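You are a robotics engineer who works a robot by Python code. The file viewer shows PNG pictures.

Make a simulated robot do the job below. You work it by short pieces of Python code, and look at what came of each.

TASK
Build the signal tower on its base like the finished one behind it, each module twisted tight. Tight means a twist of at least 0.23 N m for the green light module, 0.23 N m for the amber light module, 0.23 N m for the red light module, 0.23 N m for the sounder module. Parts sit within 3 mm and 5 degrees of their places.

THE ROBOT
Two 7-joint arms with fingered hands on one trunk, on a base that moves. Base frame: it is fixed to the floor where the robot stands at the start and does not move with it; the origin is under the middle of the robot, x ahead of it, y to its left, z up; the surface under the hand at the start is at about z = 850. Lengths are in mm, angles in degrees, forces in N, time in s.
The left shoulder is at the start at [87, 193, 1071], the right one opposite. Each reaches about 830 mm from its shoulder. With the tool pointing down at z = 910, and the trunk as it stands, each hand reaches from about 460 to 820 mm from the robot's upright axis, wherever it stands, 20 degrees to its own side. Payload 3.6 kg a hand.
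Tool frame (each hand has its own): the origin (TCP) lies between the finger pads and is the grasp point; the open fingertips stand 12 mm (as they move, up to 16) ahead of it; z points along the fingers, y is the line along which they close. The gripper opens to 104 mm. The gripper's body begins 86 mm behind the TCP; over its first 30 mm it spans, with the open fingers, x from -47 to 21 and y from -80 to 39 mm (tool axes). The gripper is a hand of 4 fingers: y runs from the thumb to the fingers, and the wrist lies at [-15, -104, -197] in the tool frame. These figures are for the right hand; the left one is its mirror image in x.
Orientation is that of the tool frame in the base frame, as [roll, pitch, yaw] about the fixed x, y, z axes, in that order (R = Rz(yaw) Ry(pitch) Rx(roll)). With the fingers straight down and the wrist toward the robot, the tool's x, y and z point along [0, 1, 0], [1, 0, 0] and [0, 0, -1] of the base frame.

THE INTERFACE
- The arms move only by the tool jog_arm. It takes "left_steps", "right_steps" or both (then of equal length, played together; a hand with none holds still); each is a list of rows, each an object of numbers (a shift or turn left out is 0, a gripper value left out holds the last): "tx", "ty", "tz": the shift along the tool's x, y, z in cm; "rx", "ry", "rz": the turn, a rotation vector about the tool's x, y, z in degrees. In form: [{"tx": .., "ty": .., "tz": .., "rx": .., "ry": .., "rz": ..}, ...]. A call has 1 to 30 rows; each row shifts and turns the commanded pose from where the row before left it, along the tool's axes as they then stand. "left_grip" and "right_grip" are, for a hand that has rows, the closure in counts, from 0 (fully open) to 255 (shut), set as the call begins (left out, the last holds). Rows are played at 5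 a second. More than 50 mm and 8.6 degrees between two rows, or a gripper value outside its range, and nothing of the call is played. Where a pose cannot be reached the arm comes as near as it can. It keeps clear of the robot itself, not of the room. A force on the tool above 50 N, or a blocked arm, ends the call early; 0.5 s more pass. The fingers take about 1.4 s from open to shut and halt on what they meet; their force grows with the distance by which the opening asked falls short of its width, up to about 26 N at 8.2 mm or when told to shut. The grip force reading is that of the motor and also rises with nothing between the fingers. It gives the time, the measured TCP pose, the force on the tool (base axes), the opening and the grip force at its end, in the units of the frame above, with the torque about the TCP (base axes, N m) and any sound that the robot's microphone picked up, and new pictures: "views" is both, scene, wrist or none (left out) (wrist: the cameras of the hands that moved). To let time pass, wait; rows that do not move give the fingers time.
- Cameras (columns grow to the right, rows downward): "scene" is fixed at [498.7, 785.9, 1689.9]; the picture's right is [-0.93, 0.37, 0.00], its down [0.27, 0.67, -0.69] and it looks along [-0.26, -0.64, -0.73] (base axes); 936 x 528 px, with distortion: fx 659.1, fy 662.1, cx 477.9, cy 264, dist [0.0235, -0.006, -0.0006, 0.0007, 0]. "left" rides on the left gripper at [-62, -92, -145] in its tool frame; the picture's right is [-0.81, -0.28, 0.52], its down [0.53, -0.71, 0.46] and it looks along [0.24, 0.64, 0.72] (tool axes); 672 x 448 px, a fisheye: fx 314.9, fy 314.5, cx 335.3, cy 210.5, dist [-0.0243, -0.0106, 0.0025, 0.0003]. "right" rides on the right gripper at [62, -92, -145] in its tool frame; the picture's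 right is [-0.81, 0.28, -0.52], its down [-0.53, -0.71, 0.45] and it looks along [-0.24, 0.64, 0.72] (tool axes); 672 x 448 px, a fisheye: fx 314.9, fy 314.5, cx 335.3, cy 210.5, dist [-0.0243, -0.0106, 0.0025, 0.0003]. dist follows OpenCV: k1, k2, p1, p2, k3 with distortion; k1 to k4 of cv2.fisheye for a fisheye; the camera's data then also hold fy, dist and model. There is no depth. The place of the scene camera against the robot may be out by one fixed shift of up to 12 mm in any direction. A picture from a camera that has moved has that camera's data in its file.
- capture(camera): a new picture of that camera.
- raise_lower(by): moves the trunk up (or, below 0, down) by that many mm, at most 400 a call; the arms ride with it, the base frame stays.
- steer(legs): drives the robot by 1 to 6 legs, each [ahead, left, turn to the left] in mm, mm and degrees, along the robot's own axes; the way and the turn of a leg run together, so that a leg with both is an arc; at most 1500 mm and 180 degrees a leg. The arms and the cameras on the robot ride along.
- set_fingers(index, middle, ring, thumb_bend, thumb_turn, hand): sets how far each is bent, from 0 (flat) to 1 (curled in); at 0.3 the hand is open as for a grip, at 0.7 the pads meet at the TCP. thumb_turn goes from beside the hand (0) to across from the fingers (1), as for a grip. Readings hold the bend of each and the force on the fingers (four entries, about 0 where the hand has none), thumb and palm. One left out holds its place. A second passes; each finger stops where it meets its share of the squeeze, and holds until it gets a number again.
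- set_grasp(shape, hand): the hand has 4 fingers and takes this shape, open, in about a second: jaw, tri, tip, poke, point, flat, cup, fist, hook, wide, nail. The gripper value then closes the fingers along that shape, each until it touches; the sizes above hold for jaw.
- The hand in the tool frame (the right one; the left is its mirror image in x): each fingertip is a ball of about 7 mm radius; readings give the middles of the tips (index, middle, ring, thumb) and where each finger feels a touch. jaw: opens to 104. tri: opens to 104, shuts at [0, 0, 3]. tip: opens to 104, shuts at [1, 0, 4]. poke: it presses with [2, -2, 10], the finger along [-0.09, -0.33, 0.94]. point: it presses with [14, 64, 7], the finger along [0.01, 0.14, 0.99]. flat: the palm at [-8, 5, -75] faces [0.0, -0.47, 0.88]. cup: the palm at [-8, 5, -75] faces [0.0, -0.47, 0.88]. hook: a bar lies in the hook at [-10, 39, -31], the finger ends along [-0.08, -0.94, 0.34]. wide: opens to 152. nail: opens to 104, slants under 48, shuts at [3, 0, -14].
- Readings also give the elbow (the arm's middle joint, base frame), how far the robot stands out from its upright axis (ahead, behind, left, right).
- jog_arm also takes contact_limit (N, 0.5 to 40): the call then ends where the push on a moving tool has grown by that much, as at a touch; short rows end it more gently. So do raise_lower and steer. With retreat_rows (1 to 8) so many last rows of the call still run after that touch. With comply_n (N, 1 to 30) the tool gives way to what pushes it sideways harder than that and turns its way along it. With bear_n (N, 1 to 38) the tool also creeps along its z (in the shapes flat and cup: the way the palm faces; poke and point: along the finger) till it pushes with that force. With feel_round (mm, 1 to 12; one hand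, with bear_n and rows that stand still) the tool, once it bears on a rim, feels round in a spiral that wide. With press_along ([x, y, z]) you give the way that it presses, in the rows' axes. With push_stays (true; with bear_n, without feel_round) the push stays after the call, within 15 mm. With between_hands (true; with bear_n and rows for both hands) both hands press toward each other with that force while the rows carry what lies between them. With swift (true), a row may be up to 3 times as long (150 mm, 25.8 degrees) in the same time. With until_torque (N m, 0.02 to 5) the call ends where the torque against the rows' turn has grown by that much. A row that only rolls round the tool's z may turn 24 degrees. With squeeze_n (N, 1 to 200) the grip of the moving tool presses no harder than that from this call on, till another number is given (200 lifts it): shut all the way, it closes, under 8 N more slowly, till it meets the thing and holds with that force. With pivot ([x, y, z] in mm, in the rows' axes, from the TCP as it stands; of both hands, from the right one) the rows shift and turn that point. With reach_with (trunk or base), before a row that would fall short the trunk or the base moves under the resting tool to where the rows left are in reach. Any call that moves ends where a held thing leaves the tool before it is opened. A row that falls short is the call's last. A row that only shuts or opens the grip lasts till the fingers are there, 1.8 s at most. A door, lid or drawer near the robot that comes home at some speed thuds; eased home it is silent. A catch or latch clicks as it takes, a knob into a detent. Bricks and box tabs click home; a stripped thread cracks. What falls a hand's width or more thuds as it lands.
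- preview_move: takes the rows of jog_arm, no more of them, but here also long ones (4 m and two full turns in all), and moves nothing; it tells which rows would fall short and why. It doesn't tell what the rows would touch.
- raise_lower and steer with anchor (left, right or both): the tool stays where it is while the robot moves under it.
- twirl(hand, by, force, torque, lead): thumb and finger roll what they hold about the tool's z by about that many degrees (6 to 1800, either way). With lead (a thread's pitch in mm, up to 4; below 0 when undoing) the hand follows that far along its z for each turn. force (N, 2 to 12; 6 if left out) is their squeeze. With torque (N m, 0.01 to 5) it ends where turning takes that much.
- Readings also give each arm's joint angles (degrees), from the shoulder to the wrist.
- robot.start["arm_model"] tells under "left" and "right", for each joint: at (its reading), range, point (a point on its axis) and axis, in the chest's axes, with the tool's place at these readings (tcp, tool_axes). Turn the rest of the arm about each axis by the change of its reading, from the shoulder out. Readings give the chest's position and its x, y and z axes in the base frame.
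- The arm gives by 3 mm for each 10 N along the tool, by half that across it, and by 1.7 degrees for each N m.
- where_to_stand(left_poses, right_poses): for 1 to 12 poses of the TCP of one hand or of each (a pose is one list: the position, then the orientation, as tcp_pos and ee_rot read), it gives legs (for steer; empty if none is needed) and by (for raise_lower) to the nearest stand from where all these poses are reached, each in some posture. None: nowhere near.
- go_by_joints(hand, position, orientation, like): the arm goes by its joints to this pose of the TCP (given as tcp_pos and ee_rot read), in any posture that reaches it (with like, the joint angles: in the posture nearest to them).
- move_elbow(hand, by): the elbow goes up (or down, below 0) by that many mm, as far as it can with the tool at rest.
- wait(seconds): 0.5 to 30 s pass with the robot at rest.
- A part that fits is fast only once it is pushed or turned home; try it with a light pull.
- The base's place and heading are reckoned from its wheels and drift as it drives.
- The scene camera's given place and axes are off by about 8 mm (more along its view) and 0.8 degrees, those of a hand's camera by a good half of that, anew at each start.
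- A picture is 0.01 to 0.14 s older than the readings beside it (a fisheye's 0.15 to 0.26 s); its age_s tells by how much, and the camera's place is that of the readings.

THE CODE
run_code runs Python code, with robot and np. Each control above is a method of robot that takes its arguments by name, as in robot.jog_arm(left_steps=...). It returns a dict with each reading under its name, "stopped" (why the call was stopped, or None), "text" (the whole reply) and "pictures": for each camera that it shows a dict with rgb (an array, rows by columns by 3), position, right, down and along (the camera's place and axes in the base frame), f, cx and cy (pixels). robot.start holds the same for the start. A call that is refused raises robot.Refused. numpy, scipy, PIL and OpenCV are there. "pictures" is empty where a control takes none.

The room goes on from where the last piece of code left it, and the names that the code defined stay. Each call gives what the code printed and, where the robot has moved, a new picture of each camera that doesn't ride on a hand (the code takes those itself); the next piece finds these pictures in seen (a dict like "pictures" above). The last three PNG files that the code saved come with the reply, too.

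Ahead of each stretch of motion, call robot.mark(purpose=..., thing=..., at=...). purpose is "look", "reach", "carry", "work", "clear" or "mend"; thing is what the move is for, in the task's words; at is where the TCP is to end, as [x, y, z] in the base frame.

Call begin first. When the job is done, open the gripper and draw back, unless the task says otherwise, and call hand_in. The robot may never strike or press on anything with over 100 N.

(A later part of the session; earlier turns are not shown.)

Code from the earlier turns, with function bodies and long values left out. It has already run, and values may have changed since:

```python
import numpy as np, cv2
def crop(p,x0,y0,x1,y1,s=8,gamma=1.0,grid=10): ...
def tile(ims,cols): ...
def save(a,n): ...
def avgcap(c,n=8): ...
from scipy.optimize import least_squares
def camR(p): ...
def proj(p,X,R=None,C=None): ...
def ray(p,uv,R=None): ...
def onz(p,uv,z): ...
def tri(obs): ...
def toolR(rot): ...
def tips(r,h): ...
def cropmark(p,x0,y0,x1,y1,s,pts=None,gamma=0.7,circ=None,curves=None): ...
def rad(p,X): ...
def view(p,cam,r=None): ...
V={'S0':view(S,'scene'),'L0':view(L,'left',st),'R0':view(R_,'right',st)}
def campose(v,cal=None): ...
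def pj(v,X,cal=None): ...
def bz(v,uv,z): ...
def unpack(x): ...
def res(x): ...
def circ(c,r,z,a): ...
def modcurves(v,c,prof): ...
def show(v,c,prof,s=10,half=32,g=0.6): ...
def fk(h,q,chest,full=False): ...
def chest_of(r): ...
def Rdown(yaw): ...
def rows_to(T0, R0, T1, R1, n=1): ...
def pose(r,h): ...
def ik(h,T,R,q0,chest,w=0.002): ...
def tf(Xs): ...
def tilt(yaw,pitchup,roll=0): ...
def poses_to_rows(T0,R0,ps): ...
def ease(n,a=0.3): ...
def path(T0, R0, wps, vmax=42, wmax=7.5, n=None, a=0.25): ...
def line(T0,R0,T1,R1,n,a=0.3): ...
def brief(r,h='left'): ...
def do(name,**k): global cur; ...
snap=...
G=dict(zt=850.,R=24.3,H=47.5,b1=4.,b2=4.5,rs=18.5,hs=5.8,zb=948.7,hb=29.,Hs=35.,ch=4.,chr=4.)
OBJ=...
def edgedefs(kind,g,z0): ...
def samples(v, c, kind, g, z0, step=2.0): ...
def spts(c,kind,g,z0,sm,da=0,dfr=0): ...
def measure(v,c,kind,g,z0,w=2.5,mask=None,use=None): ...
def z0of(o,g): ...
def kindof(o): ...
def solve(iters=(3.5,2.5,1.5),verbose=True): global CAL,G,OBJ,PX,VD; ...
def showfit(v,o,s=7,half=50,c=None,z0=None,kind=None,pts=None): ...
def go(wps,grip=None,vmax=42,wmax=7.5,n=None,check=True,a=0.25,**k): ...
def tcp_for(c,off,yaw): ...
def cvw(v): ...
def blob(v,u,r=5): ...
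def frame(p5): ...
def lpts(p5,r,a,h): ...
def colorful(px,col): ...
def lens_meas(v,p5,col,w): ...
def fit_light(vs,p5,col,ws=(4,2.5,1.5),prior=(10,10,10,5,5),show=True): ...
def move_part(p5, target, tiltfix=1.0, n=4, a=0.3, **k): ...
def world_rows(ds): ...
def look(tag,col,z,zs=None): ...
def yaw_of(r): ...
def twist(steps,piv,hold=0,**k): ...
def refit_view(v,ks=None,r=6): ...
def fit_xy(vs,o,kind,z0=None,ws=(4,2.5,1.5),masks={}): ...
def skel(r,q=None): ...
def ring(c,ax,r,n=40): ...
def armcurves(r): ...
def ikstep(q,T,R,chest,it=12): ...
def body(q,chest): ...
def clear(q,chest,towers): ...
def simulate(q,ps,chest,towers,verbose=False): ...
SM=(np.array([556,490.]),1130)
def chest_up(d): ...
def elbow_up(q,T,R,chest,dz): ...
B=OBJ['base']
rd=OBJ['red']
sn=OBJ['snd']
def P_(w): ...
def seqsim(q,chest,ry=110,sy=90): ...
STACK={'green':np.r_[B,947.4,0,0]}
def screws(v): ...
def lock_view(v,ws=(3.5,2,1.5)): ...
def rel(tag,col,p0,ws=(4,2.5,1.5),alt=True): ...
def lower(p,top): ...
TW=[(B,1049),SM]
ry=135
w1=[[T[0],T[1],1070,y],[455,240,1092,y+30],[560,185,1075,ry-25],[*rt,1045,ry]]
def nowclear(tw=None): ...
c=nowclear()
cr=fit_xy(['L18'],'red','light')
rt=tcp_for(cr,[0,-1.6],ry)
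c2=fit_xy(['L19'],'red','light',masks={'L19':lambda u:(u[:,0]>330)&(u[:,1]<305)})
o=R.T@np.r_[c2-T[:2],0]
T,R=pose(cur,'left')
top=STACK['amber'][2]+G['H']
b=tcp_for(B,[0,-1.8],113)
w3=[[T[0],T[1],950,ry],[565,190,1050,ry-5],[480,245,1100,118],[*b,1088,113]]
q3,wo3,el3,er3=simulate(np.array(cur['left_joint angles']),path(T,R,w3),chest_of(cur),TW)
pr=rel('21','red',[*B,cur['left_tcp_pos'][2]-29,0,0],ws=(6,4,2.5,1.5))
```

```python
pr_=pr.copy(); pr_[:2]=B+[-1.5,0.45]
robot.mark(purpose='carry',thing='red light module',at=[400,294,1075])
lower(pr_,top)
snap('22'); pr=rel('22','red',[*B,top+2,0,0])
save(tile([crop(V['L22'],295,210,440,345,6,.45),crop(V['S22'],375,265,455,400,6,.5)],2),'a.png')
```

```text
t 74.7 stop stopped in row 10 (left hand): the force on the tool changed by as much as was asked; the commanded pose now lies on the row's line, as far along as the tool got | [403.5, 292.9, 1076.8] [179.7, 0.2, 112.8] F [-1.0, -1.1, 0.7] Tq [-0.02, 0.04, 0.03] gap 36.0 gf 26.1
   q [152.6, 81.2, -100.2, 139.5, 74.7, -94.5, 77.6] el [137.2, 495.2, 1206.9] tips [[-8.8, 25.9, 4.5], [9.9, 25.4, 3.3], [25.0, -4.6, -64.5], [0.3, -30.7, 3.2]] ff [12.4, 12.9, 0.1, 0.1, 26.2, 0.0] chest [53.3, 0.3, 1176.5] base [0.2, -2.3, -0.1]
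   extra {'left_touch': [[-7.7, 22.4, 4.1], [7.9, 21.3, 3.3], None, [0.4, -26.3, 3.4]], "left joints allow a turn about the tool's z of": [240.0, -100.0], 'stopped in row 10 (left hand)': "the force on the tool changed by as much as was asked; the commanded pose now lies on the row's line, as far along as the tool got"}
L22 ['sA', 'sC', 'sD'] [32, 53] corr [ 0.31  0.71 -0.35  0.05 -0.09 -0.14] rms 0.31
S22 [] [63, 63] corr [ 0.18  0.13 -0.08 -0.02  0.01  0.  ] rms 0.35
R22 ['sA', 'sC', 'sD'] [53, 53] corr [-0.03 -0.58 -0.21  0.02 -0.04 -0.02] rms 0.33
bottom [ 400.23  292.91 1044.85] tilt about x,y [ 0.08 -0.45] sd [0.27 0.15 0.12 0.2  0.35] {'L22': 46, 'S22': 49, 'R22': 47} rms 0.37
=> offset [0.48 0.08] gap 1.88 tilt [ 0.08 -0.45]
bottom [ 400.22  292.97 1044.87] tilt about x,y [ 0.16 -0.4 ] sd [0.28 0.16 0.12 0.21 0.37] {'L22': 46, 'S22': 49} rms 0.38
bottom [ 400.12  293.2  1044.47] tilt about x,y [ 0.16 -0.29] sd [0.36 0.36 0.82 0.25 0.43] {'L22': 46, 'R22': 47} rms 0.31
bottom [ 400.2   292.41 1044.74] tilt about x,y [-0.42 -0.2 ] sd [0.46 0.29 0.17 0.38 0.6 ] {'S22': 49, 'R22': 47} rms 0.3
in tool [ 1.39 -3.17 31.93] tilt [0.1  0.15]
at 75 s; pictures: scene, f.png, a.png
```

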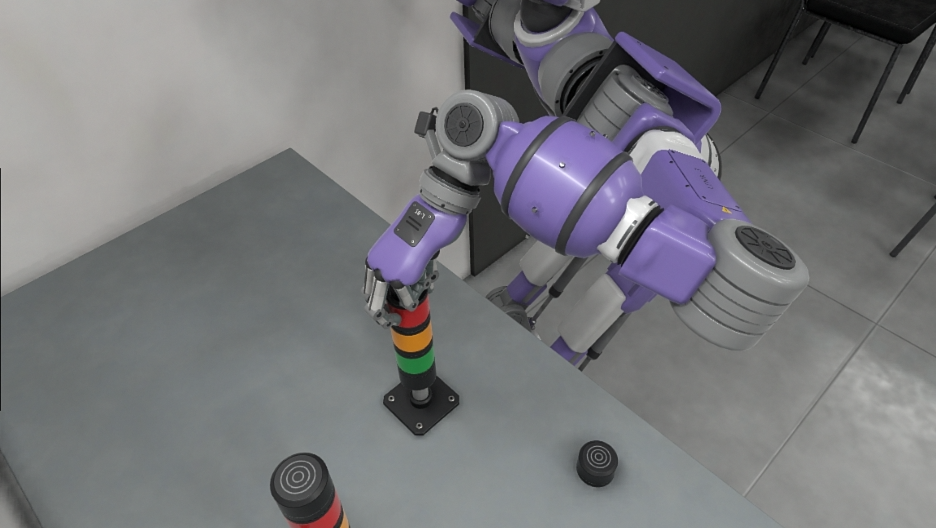

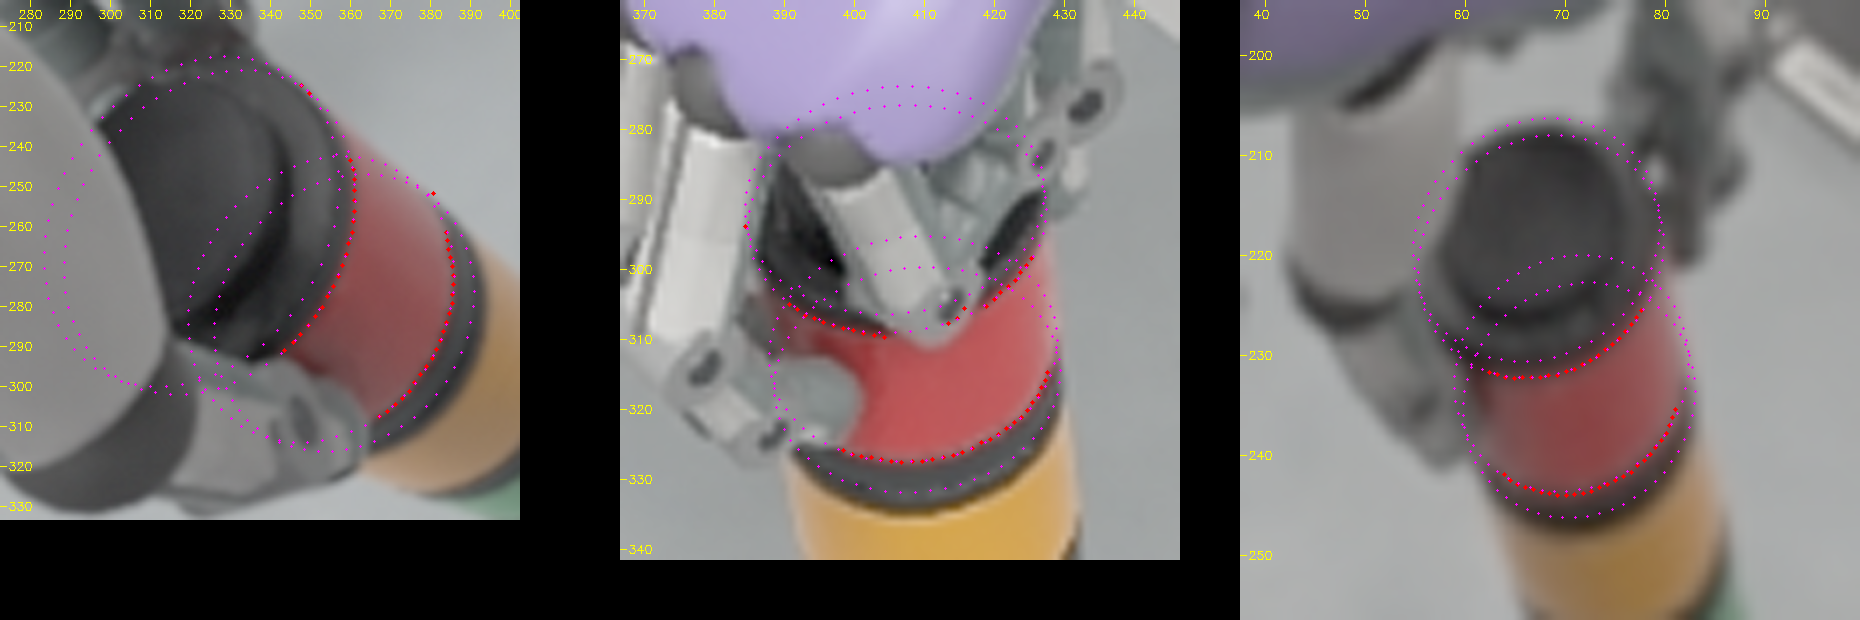

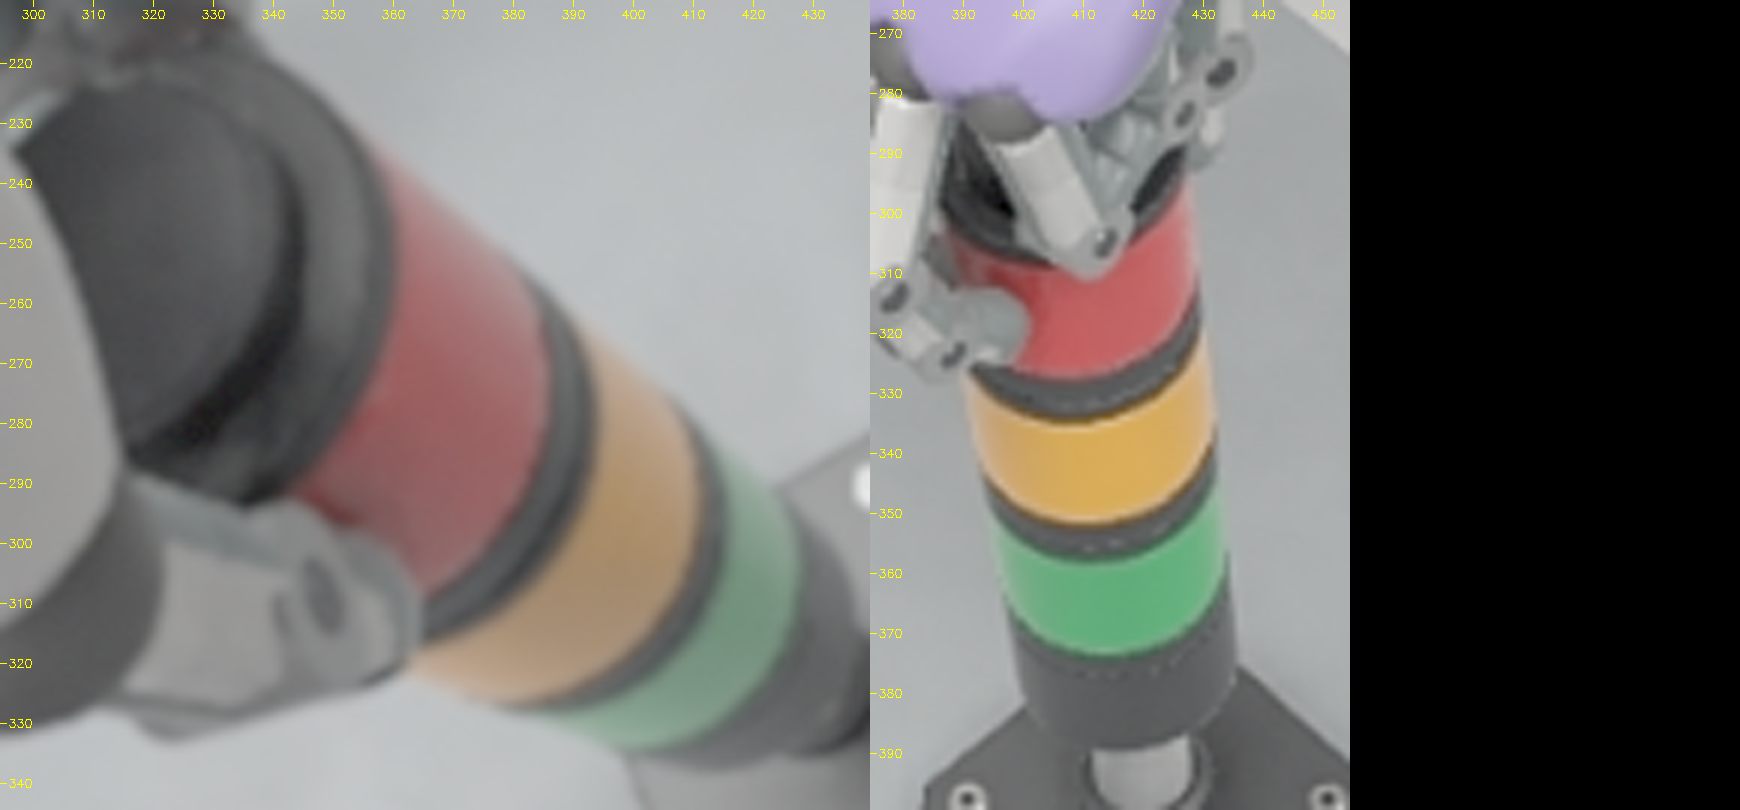

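```python
robot.mark(purpose='work',thing='red light module',at=list(cur['left_tcp_pos']))
piv=[0.2,-2.2,3.5]
r=twist([2,3]+[4.5]*16+[3.5,2.5,2]+[1.3]*9,piv,bear_n=4,until_torque=0.36)
snap('23'); pr=rel('23','red',[*B,top+1,0,0],ws=(3,2,1.5),alt=False)
```

```text
t 82.1 stop stopped in row 30 (left hand): the torque grew by the amount asked; the commanded pose is now the measured one | [404.4, 291.2, 1075.2] [179.6, 0.0, 18.7] F [2.6, -1.3, 0.8] Tq [-0.01, 0.0, 0.32] gap 35.6 gf 26.2
   q [141.2, 84.2, -94.9, 111.0, 124.1, -78.1, -42.5] el [127.4, 502.1, 1186.8] tips [[-8.8, 25.9, 4.5], [8.4, 25.6, 4.0], [24.9, -3.6, -66.8], [-2.4, -30.8, 2.7]] ff [13.4, 17.2, 0.0, 0.0, 26.7, 0.1] chest [53.5, 0.2, 1176.5] base [0.1, -2.3, -0.1]
   extra {'left_touch': [[-7.9, 21.6, 4.4], [7.1, 21.1, 4.4], None, [-2.3, -26.7, 2.9]], "left joints allow a turn about the tool's z of": [140.0, -190.0], 'stopped in row 30 (left hand)': 'the torque grew by the amount asked; the commanded pose is now the measured one'}
turned 94.1 dz -1.6 axis torque 0.325
L23 ['sB', 'sC', 'sD'] [54, 55] corr [ 2.68  0.09 -0.77  0.26  0.09 -0.13] rms 0.4
S23 [] [63, 62] corr [ 0.15  0.15 -0.07 -0.02  0.01  0.  ] rms 0.33
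R23 ['sA', 'sC', 'sD'] [53, 54] corr [ 0.06 -0.73 -0.2  -0.02 -0.02 -0.01] rms 0.33
bottom [ 400.09  292.59 1043.82] tilt about x,y [-0.45 -0.45] sd [0.16 0.25 0.2  0.31 0.21] {'L23': 45, 'S23': 41, 'R23': 29} rms 0.37
=> offset [ 0.33 -0.24] gap 0.85 tilt [-0.45 -0.45]
in tool [-3.64 -2.92 31.36] tilt [0.28 0.18]
at 82 s; pictures: scene, f.png
```

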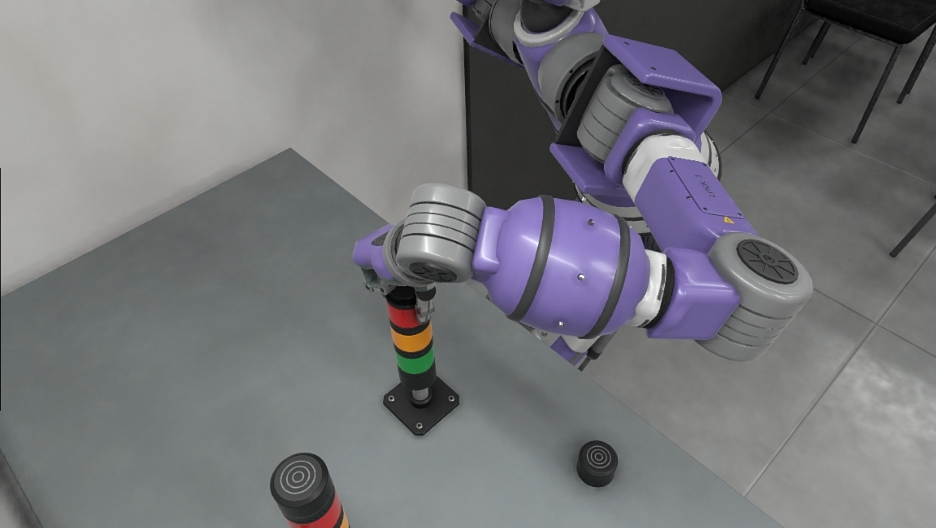

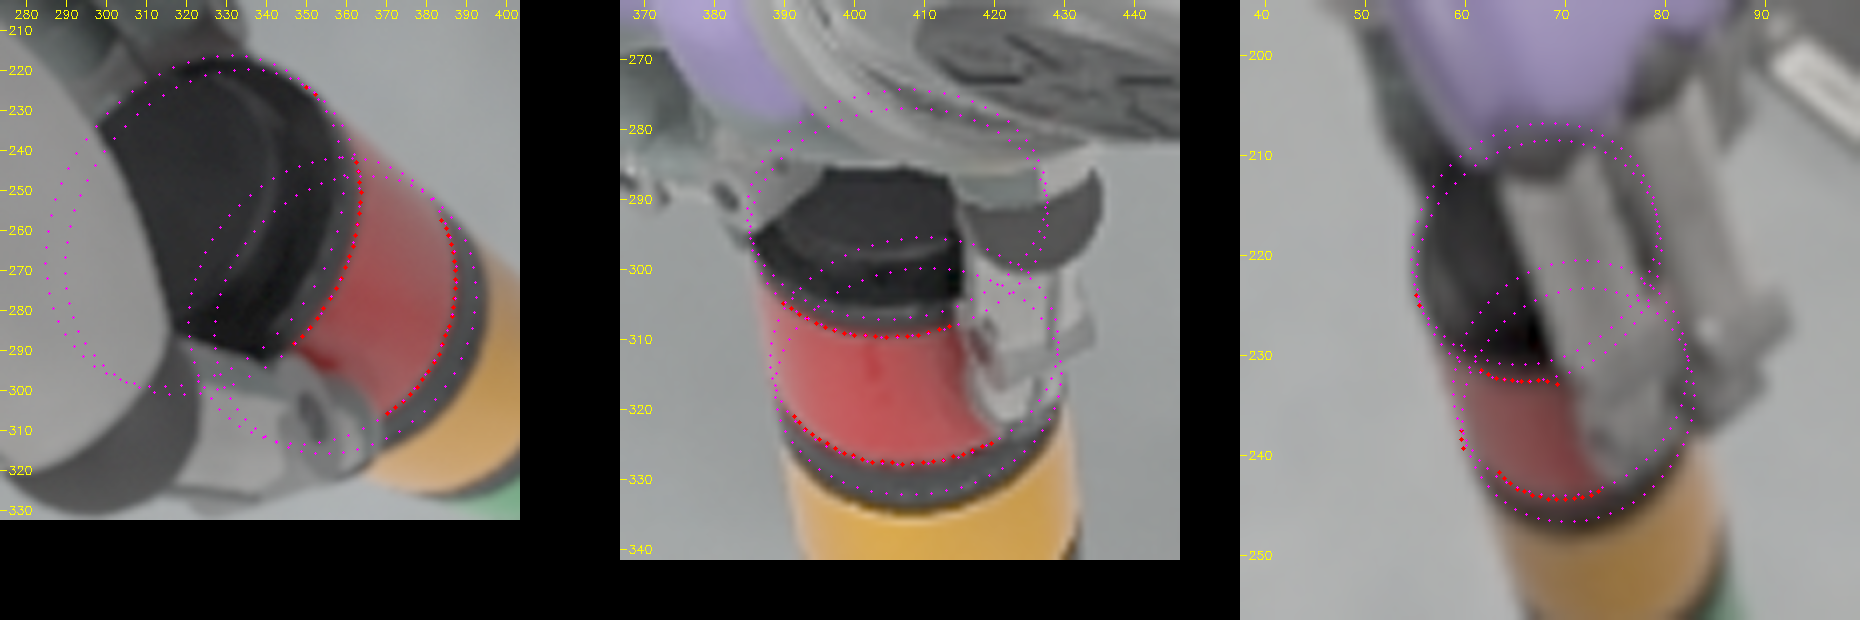

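```python
r=twist([0.6]*10,piv,bear_n=4,until_torque=0.10)
STACK['red']=np.r_[B,1043.8,0,0]
T,R=pose(cur,'left'); y=yaw_of(cur); q0=np.array(cur['left_joint angles']); ch=chest_of(cur); TW=[(B,1097),SM]
print(fit_xy(['S23'],'snd','snd'))
for sy in (40,60,80,100,120):
    w1=[[T[0],T[1],1118,y],[340,365,1128,y+(sy-y)*.2],[240,455,1020,y+(sy-y)*.8],[*sn,935,sy]]
    q1,wo1,el1,er1=simulate(q0,path(T,R,w1),ch,TW)
    q2,wo2,el2,er2=simulate(q1,path(*P_(w1[-1]),[[*sn,871,sy]]),ch,TW)
    w3=[[*sn,940,sy],[255,440,1070,sy+(110-sy)*.35],[330,365,1135,sy+(110-sy)*.7],[403,293,1130,110]]
    q3,wo3,el3,er3=simulate(q2,path(*P_([*sn,871,sy]),w3),ch,TW)
    q4,wo4,el4,er4=simulate(q3,path(*P_(w3[-1]),[[403,293,1114,110],[403,293,1114,10]]),ch,[SM])
    print(sy,wo1.round(),wo2.round(),wo3.round(),'el',el2.round(),'q2',q2.round(),'q3',q3.round(),'q4',q4.round(),'err',np.round([er1,er2,er3,er4],1))
    allw=w1+[[*sn,871,sy]]+w3+[[403,293,1114,110]]+[[403,293,1114,k] for k in(85,60,35,10)]
    print('    ',robot.preview_move(left_steps=poses_to_rows(T,R,[P_(w) for w in allw]))['text'].split('\n')[0])
```

```text
t 83.2 stop stopped in row 3 (left hand): the torque grew by the amount asked; the commanded pose is now the measured one | [404.5, 291.2, 1075.2] [179.5, 0.0, 18.7] F [-0.6, -1.1, 1.4] Tq [0.01, 0.0, 0.36] gap 35.6 gf 26.1
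   q [141.0, 84.2, -94.7, 111.0, 124.1, -78.0, -42.5] el [127.4, 502.1, 1186.8] tips [[-8.8, 25.9, 4.5], [8.4, 25.6, 4.0], [24.9, -3.6, -66.8], [-2.4, -30.8, 2.7]] ff [13.1, 16.9, 0.1, 0.0, 27.2, 0.0] chest [53.2, 0.4, 1176.5] base [0.2, -2.3, -0.1]
   extra {'left_touch': [[-8.1, 21.9, 4.0], [6.4, 21.4, 4.1], None, [-1.7, -25.8, 2.8]], "left joints allow a turn about the tool's z of": [140.0, -190.0], 'stopped in row 3 (left hand)': 'the torque grew by the amount asked; the commanded pose is now the measured one'}
turned 0.0 dz 0.0 axis torque 0.358
snd ['S23'] [217.46 473.38] moved [-0.02  0.03] n 52 rms 0.17
[217.46 473.38]
40 [ 51. 159.] [218. 282.] [ 95. 226.] el [ -96.  432. 1051.] q2 [ 150.  135. -115.  110.  104.  -84.  -72.] q3 [ 135.   77.  -70.  134.   81. -104.   71.] q4 [127.  79. -72. 105. 127. -90. -46.] err [0. 0. 0. 0.]
     every row is in reach
60 [ 51. 159.] [219. 292.] [ 95. 226.] el [-118.  403. 1031.] q2 [ 151.  143. -113.  117.   96.  -77.  -54.] q3 [ 135.   78.  -70.  134.   81. -104.   71.] q4 [127.  79. -73. 105. 127. -90. -46.] err [0. 0. 0. 0.]
     every row is in reach
80 [ 50. 159.] [217. 299.] [ 95. 226.] el [-145.  386. 1046.] q2 [ 145.  147. -113.  124.   87.  -65.  -33.] q3 [ 126.   77.  -60.  134.   81. -106.   70.] q4 [118.  78. -62. 105. 126. -91. -45.] err [0. 0. 0. 0.]
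     every row is in reach
100 [ 49. 158.] [211. 302.] [ 95. 226.] el [-164.  385. 1089.] q2 [ 134.  147. -114.  132.   71.  -51.   -2.] q3 [ 111.   74.  -44.  134.   79. -111.   69.] q4 [102.  75. -43. 105. 122. -95. -42.] err [0. 0. 0. 0.]
     every row is in reach
120 [ 48. 157.] [195. 301.] [ 95. 226.] el [-165.  388. 1098.] q2 [ 132.  146. -117.  139.   49.  -54.   33.] q3 [ 110.   73.  -42.  134.   78. -111.   69.] q4 [100.  75. -41. 105. 122. -96. -42.] err [0. 0. 0. 0.]
     every row is in reach
at 83 s; pictures: scene
```

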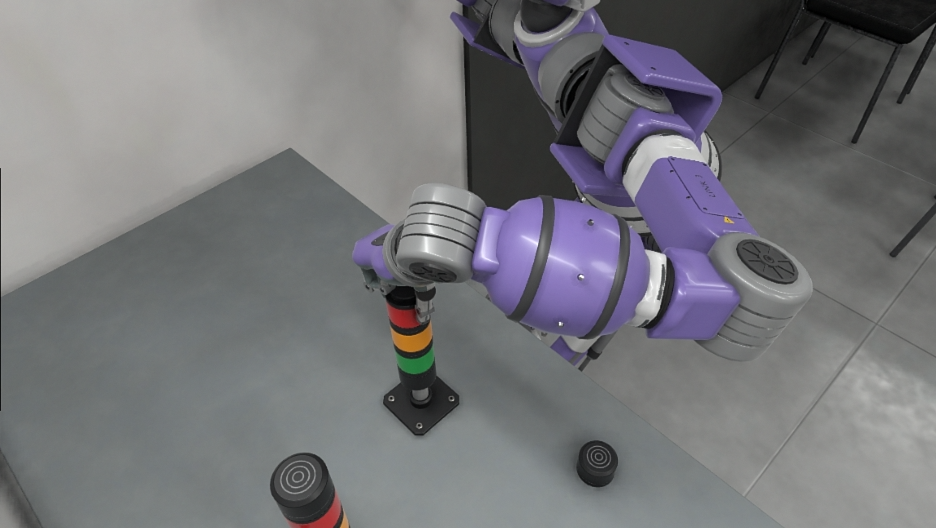

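```python
sy=45; st_=tcp_for(sn,[0,-2],sy)
robot.mark(purpose='clear',thing='red light module',at=[T[0],T[1],1120])
do('jog_arm',left_steps=[dict(tx=0.)],left_grip=45)
T,R=pose(cur,'left')
w1=[[T[0],T[1],1120,y],[335,370,1128,y+5],[238,457,1020,sy-5],[*st_,930,sy]]
for p_,R__ in path(T,R,w1): print(p_.round(),end=' ')
robot.mark(purpose='reach',thing='sounder module',at=[st_[0],st_[1],930])
go(w1)
snap('24'); cs_=fit_xy(['L24'],'snd','snd',ws=(6,4,2.5,1.5))
save(tile([cv2.resize(V['L24']['rgb'],None,fx=1.4,fy=1.4),showfit('L24','snd',6,52,c=cs_)],2),'a.png')
```

```text
t 84.8 stop None | [404.5, 291.2, 1075.0] [179.6, 0.0, 17.8] F [0.6, 0.2, 0.0] Tq [-0.01, -0.02, 0.03] gap 87.8 gf 0.0
   q [140.9, 84.0, -94.7, 110.7, 124.4, -78.3, -43.3] el [128.1, 498.7, 1186.7] tips [[-9.2, 50.2, 4.0], [9.0, 49.8, 4.1], [24.8, -7.2, -56.0], [0.0, -50.6, 3.3]] ff [0.0, 0.1, 0.0, 0.0, 0.1, 0.1] chest [53.4, 0.4, 1176.6] base [0.2, -2.3, -0.1]
   extra {'left_mean force': [0.0, -0.29, 0.53], 'right_mean force': [0.1, 0.32, 0.15], "left joints allow a turn about the tool's z of": [140.0, -190.0]}
[ 404.  291. 1084.] [ 404.  291. 1111.] [ 387.  311. 1125.] [ 362.  341. 1127.] [ 335.  370. 1128.] [ 308.  396. 1118.] [ 284.  418. 1095.] [ 263.  436. 1068.] [ 245.  451. 1036.] [ 232.  462. 1000.] [223. 469. 965.] [220. 471. 939.] [219. 472. 930.] 13 rows
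t 87.9 stop None | [217.8, 473.8, 930.3] [179.8, -0.2, 44.9] F [-0.2, -0.8, -0.4] Tq [-0.01, -0.02, -0.02] gap 87.8 gf 0.1
   q [143.9, 133.9, -103.4, 113.7, 109.4, -84.9, -62.9] el [-104.4, 437.2, 1074.8] tips [[-9.2, 50.2, 4.0], [9.0, 49.8, 4.1], [25.1, -7.1, -55.1], [0.0, -50.6, 3.3]] ff [0.0, 0.0, 0.0, 0.1, 0.1, 0.0] chest [54.0, -0.1, 1174.3] base [0.2, -2.3, -0.1]
   extra {"left joints allow a turn about the tool's z of": [140.0, -80.0]}
snd ['L24'] [221.97 474.98] moved [4.49 1.63] n 66 rms 0.3
at 88 s; pictures: scene, a.png
```

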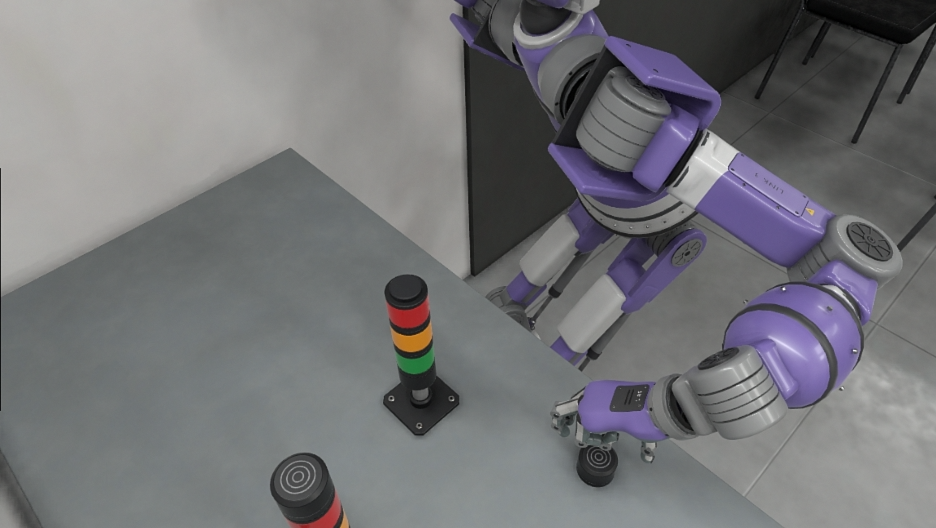

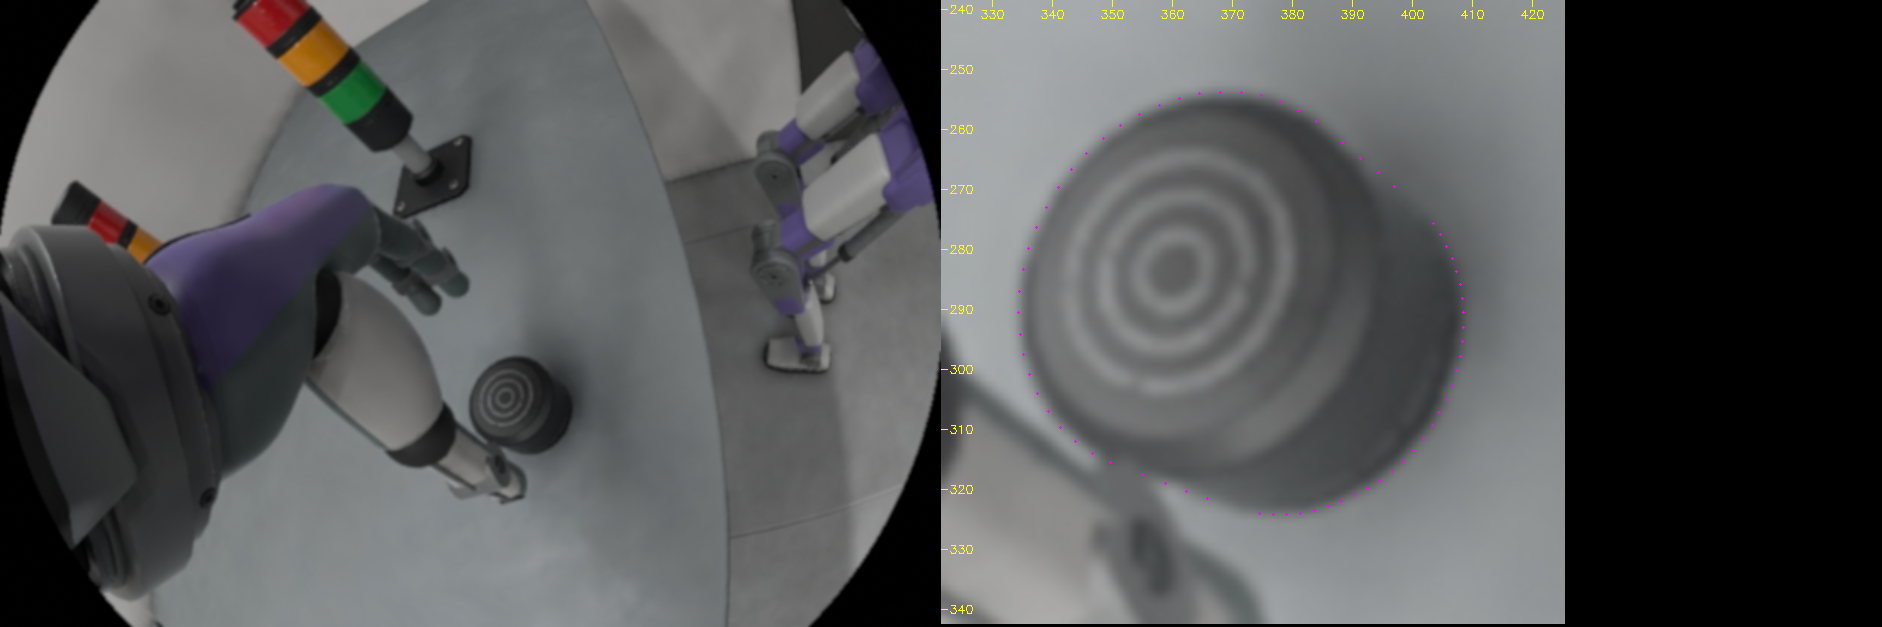

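```python
OBJ['snd']=cs_; st_=tcp_for(cs_,[0,-2.5],sy)
robot.mark(purpose='reach',thing='sounder module',at=[st_[0],st_[1],872])
go([[*st_,900,sy],[*st_,872,sy]],vmax=17)
snap('25',('left',)); c2=fit_xy(['L25'],'snd','snd',ws=(6,4,2.5,1.5),masks={'L25':lambda u:(u[:,0]>325)&(u[:,1]<305)})
T,R=pose(cur,'left'); o=R.T@np.r_[c2-T[:2],0]; print('in tool',o)
save(showfit('L25','snd',6,70,c=c2),'a.png')
```

```text
5 rows
t 89.2 stop None | [224.0, 470.7, 871.6] [179.9, 0.0, 45.3] F [-0.3, -0.4, 0.2] Tq [0.01, 0.0, 0.0] gap 87.8 gf 0.2
   q [145.5, 134.6, -115.4, 111.1, 104.6, -76.7, -67.7] el [-102.6, 431.6, 1067.4] tips [[-9.2, 50.2, 4.0], [9.0, 49.8, 4.1], [25.1, -7.1, -55.1], [0.0, -50.6, 3.3]] ff [0.0, 0.0, 0.0, 0.0, 0.0, 0.0] chest [52.8, -0.9, 1179.6] base [0.2, -2.3, -0.1]
   extra {"left joints allow a turn about the tool's z of": [140.0, -90.0]}
snd ['L25'] [220.45 477.23] moved [-1.52  2.25] n 25 rms 0.62
in tool [ 2.15 -7.12 -0.01]
at 89 s; pictures: scene, a.png
```

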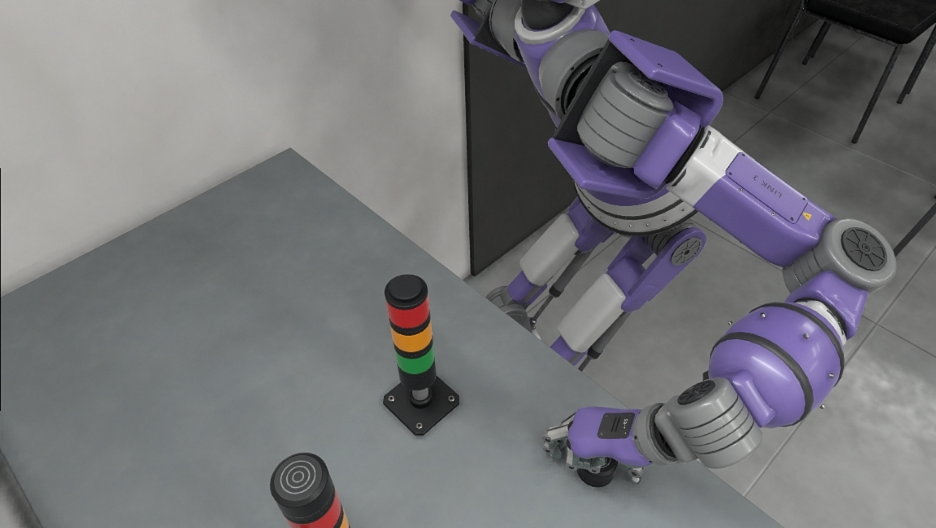

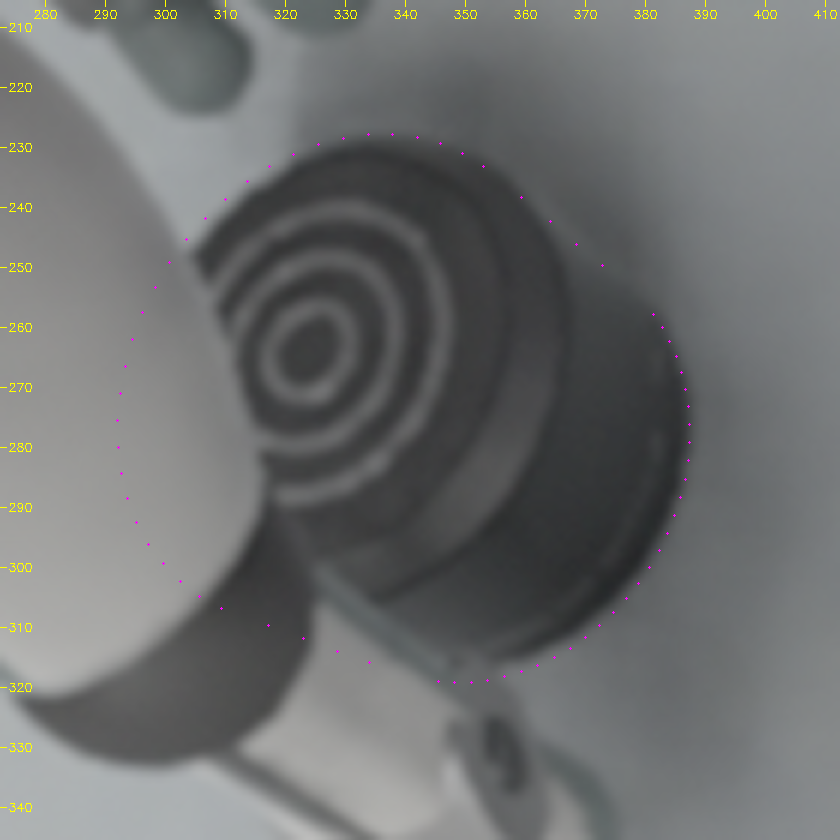

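```python
def fit_xyz(v,c,z0,kind,mask=None,ws=(3,2,1.5)):
    x=np.r_[c,z0]
    for w in ws:
        sm,u,n=measure(V[v],x[:2],kind,G,x[2],w,mask)
        f=lambda x:np.r_[((pj(V[v],spts(x[:2],kind,G,x[2],sm))-u)*n).sum(1),(x[2]-z0)/10]
        s=least_squares(f,x,loss='soft_l1',f_scale=.5); x=s.x
    print(x,len(sm),np.sqrt(np.mean(s.fun**2)).round(2)); return x
fit_xyz('L24',cs_,G['zt'],'snd')
x=fit_xyz('L25',c2,G['zt'],'snd',lambda u:(u[:,0]>308)&((u[:,1]<245)|(u[:,0]>358)))
o=R.T@(x-T); print('in tool',o)
sh=np.clip(o[:2]-[0.3,-2.6],-4,4); print(sh)
assert 18<o[2]<29
do('jog_arm',left_steps=[dict(tx=float(sh[0]/10),ty=float(sh[1]/10),tz=float(np.clip(o[2]-23,0,3)/10))]+[dict(tx=0.)]*8,left_grip=255)
snap('26',('left',)); save(crop(V['L26'],275,205,415,345,6,.55),'a.png')
```

```text
[222.61 474.86 848.01] 66 0.21
[223.34 475.7  843.98] 37 0.2
in tool [ 3.09 -4.04 27.62]
[ 2.79 -1.44]
t 91.4 stop None | [224.8, 473.3, 867.4] [179.9, 0.0, 45.3] F [0.3, -0.6, 0.3] Tq [0.01, 0.02, -0.01] gap 45.0 gf 8.8
   q [145.7, 134.3, -116.0, 110.3, 104.5, -76.4, -68.3] el [-101.6, 436.6, 1068.9] tips [[-9.4, 26.4, 5.1], [9.0, 25.4, 2.9], [25.1, -7.1, -55.1], [0.5, -37.1, 3.4]] ff [1.1, 0.0, 0.0, 0.0, 1.0, 0.1] chest [52.8, -0.9, 1179.6] base [0.2, -2.3, -0.1]
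   extra {'left_mean force': [-0.07, 0.07, -0.06], 'left_touch': [[-6.7, 19.3, 5.3], None, None, [0.2, -29.0, 3.3]], 'right_mean force': [0.14, 0.0, -0.13], "left joints allow a turn about the tool's z of": [140.0, -100.0]}
at 91 s; pictures: scene, a.png
```

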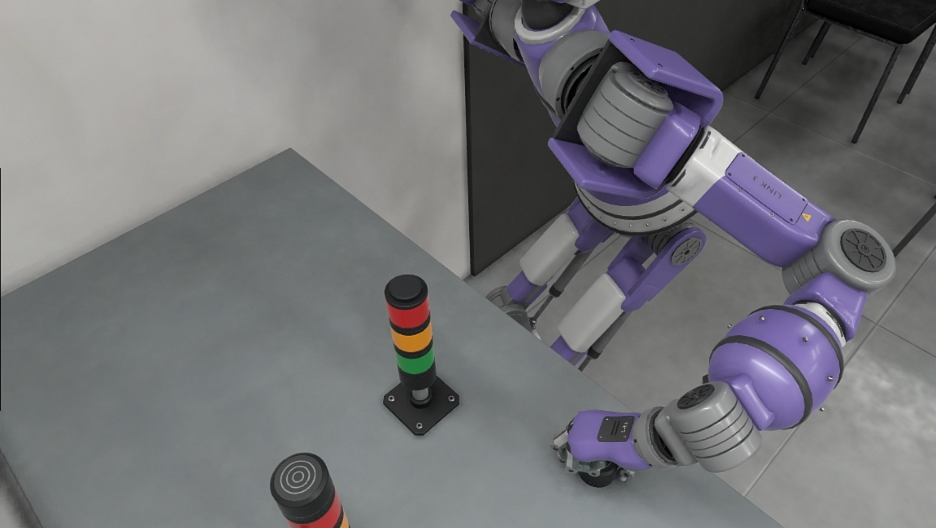

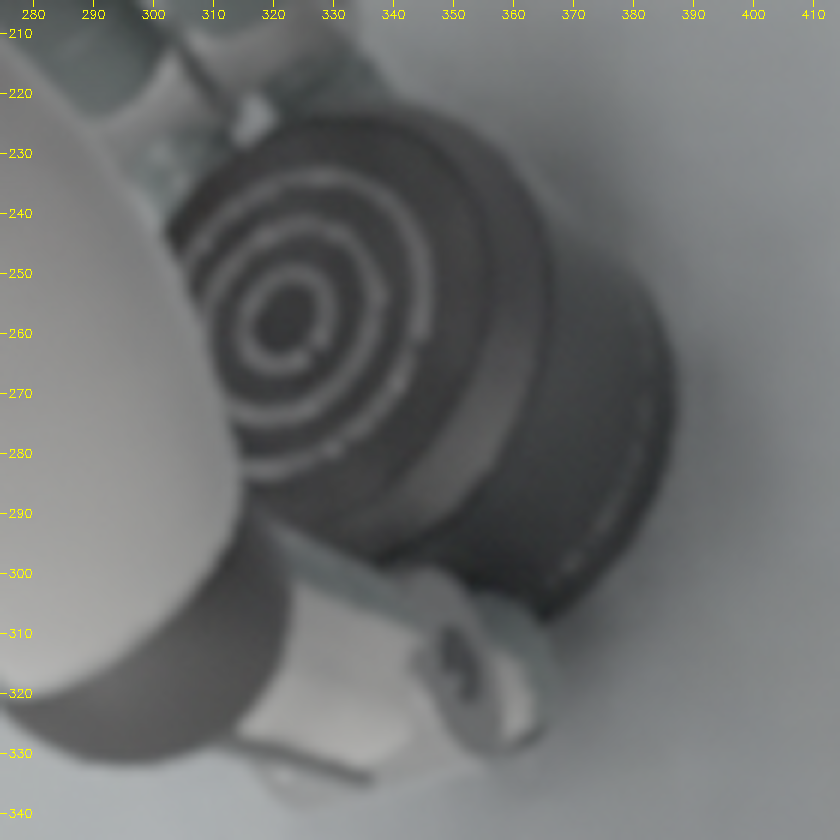

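```python
do('wait',seconds=0.8)
ff=cur['left_finger forces']; assert ff[4]>8 and ff[0]>2 and ff[1]>2
snap('27',('left',))
T,R=pose(cur,'left'); top=STACK['red'][2]+G['H']; b=tcp_for(B,[0.3,-2.5],110)
w3=[[T[0],T[1],940,sy],[255,440,1075,68],[330,365,1140,90],[*b,1130,110]]
q3,wo3,el3,er3=simulate(np.array(cur['left_joint angles']),path(T,R,w3),chest_of(cur),TW); print(wo3,el3,q3,er3)
for p_,R__ in path(T,R,w3): print(p_.round(),end=' ')
robot.mark(purpose='carry',thing='sounder module',at=[b[0],b[1],1130])
go(w3)
snap('28')
for v in ('L28','S28','R28'): lock_view(v)
save(tile([crop(V['L28'],290,205,440,345,6,.45),crop(V['S28'],370,230,450,340,8,.5)],2),'a.png')
save(crop(V['R28'],30,170,110,270,9,.5),'b.png')
```

```text
t 92.2 stop None | [224.9, 473.4, 867.4] [179.8, 0.0, 45.3] F [-1.0, 0.5, 0.5] Tq [0.01, -0.02, 0.0] gap 35.4 gf 18.3
   q [145.7, 134.3, -116.0, 110.3, 104.6, -76.4, -68.3] el [-101.6, 436.6, 1068.9] tips [[-9.1, 24.9, 4.0], [9.6, 22.4, 4.1], [25.3, -7.1, -61.4], [-0.3, -32.6, 2.3]] ff [10.3, 10.0, 0.0, 0.1, 19.3, 0.0] chest [52.8, -0.9, 1179.6] base [0.2, -2.3, -0.1]
   extra {'left_mean force': [0.19, 0.05, 0.28], 'left_touch': [[-8.3, 20.9, 3.7], [6.6, 19.1, 4.1], None, [-2.1, -28.2, 3.0]], 'right_mean force': [0.42, 0.11, -0.16]}
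[ 95.25 226.25] [ 159.31  490.79 1199.44] [ 128.15   77.58  -63.56  134.09   80.55 -104.66   70.19] 0.0025469747555527246
[225. 473. 877.] [225. 473. 902.] [225. 473. 939.] [228. 470. 980.] [ 236.  461. 1018.] [ 245.  451. 1051.] [ 257.  437. 1080.] [ 278.  417. 1108.] [ 303.  392. 1130.] [ 330.  365. 1140.] [ 356.  340. 1140.] [ 379.  316. 1137.] [ 396.  299. 1132.] [ 402.  293. 1130.] 14 rows
t 95.4 stop None | [402.1, 291.8, 1129.9] [-179.5, 0.1, 109.9] F [-0.6, 0.3, -0.4] Tq [-0.01, -0.01, -0.03] gap 34.6 gf 18.0
   q [129.5, 77.6, -66.1, 134.2, 80.6, -103.9, 70.7] el [158.2, 490.5, 1205.6] tips [[-9.1, 24.9, 4.0], [8.8, 22.0, 3.7], [25.0, -3.7, -66.3], [-1.2, -33.1, 2.7]] ff [11.2, 12.2, 0.0, 0.0, 21.3, 0.1] chest [51.5, -0.3, 1183.6] base [0.2, -2.3, -0.1]
   extra {'left_touch': [[-7.7, 21.3, 3.4], [8.3, 18.8, 2.9], None, [-1.7, -28.2, 3.4]], "left joints allow a turn about the tool's z of": [200.0, -50.0]}
L28 ['sA', 'sC', 'sD'] [9, 40, 53] corr [-0.87  2.15  0.13 -0.01 -0.19 -0.06] rms 0.44
S28 [] [61, 65, 66] corr [ 0.32  0.22  0.01 -0.02  0.01  0.01] rms 0.34
R28 ['sA', 'sC', 'sD'] [53, 55, 57] corr [ 0.05 -0.5  -0.17 -0.02 -0.03 -0.01] rms 0.3
at 95 s; pictures: scene, a.png, b.png
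```

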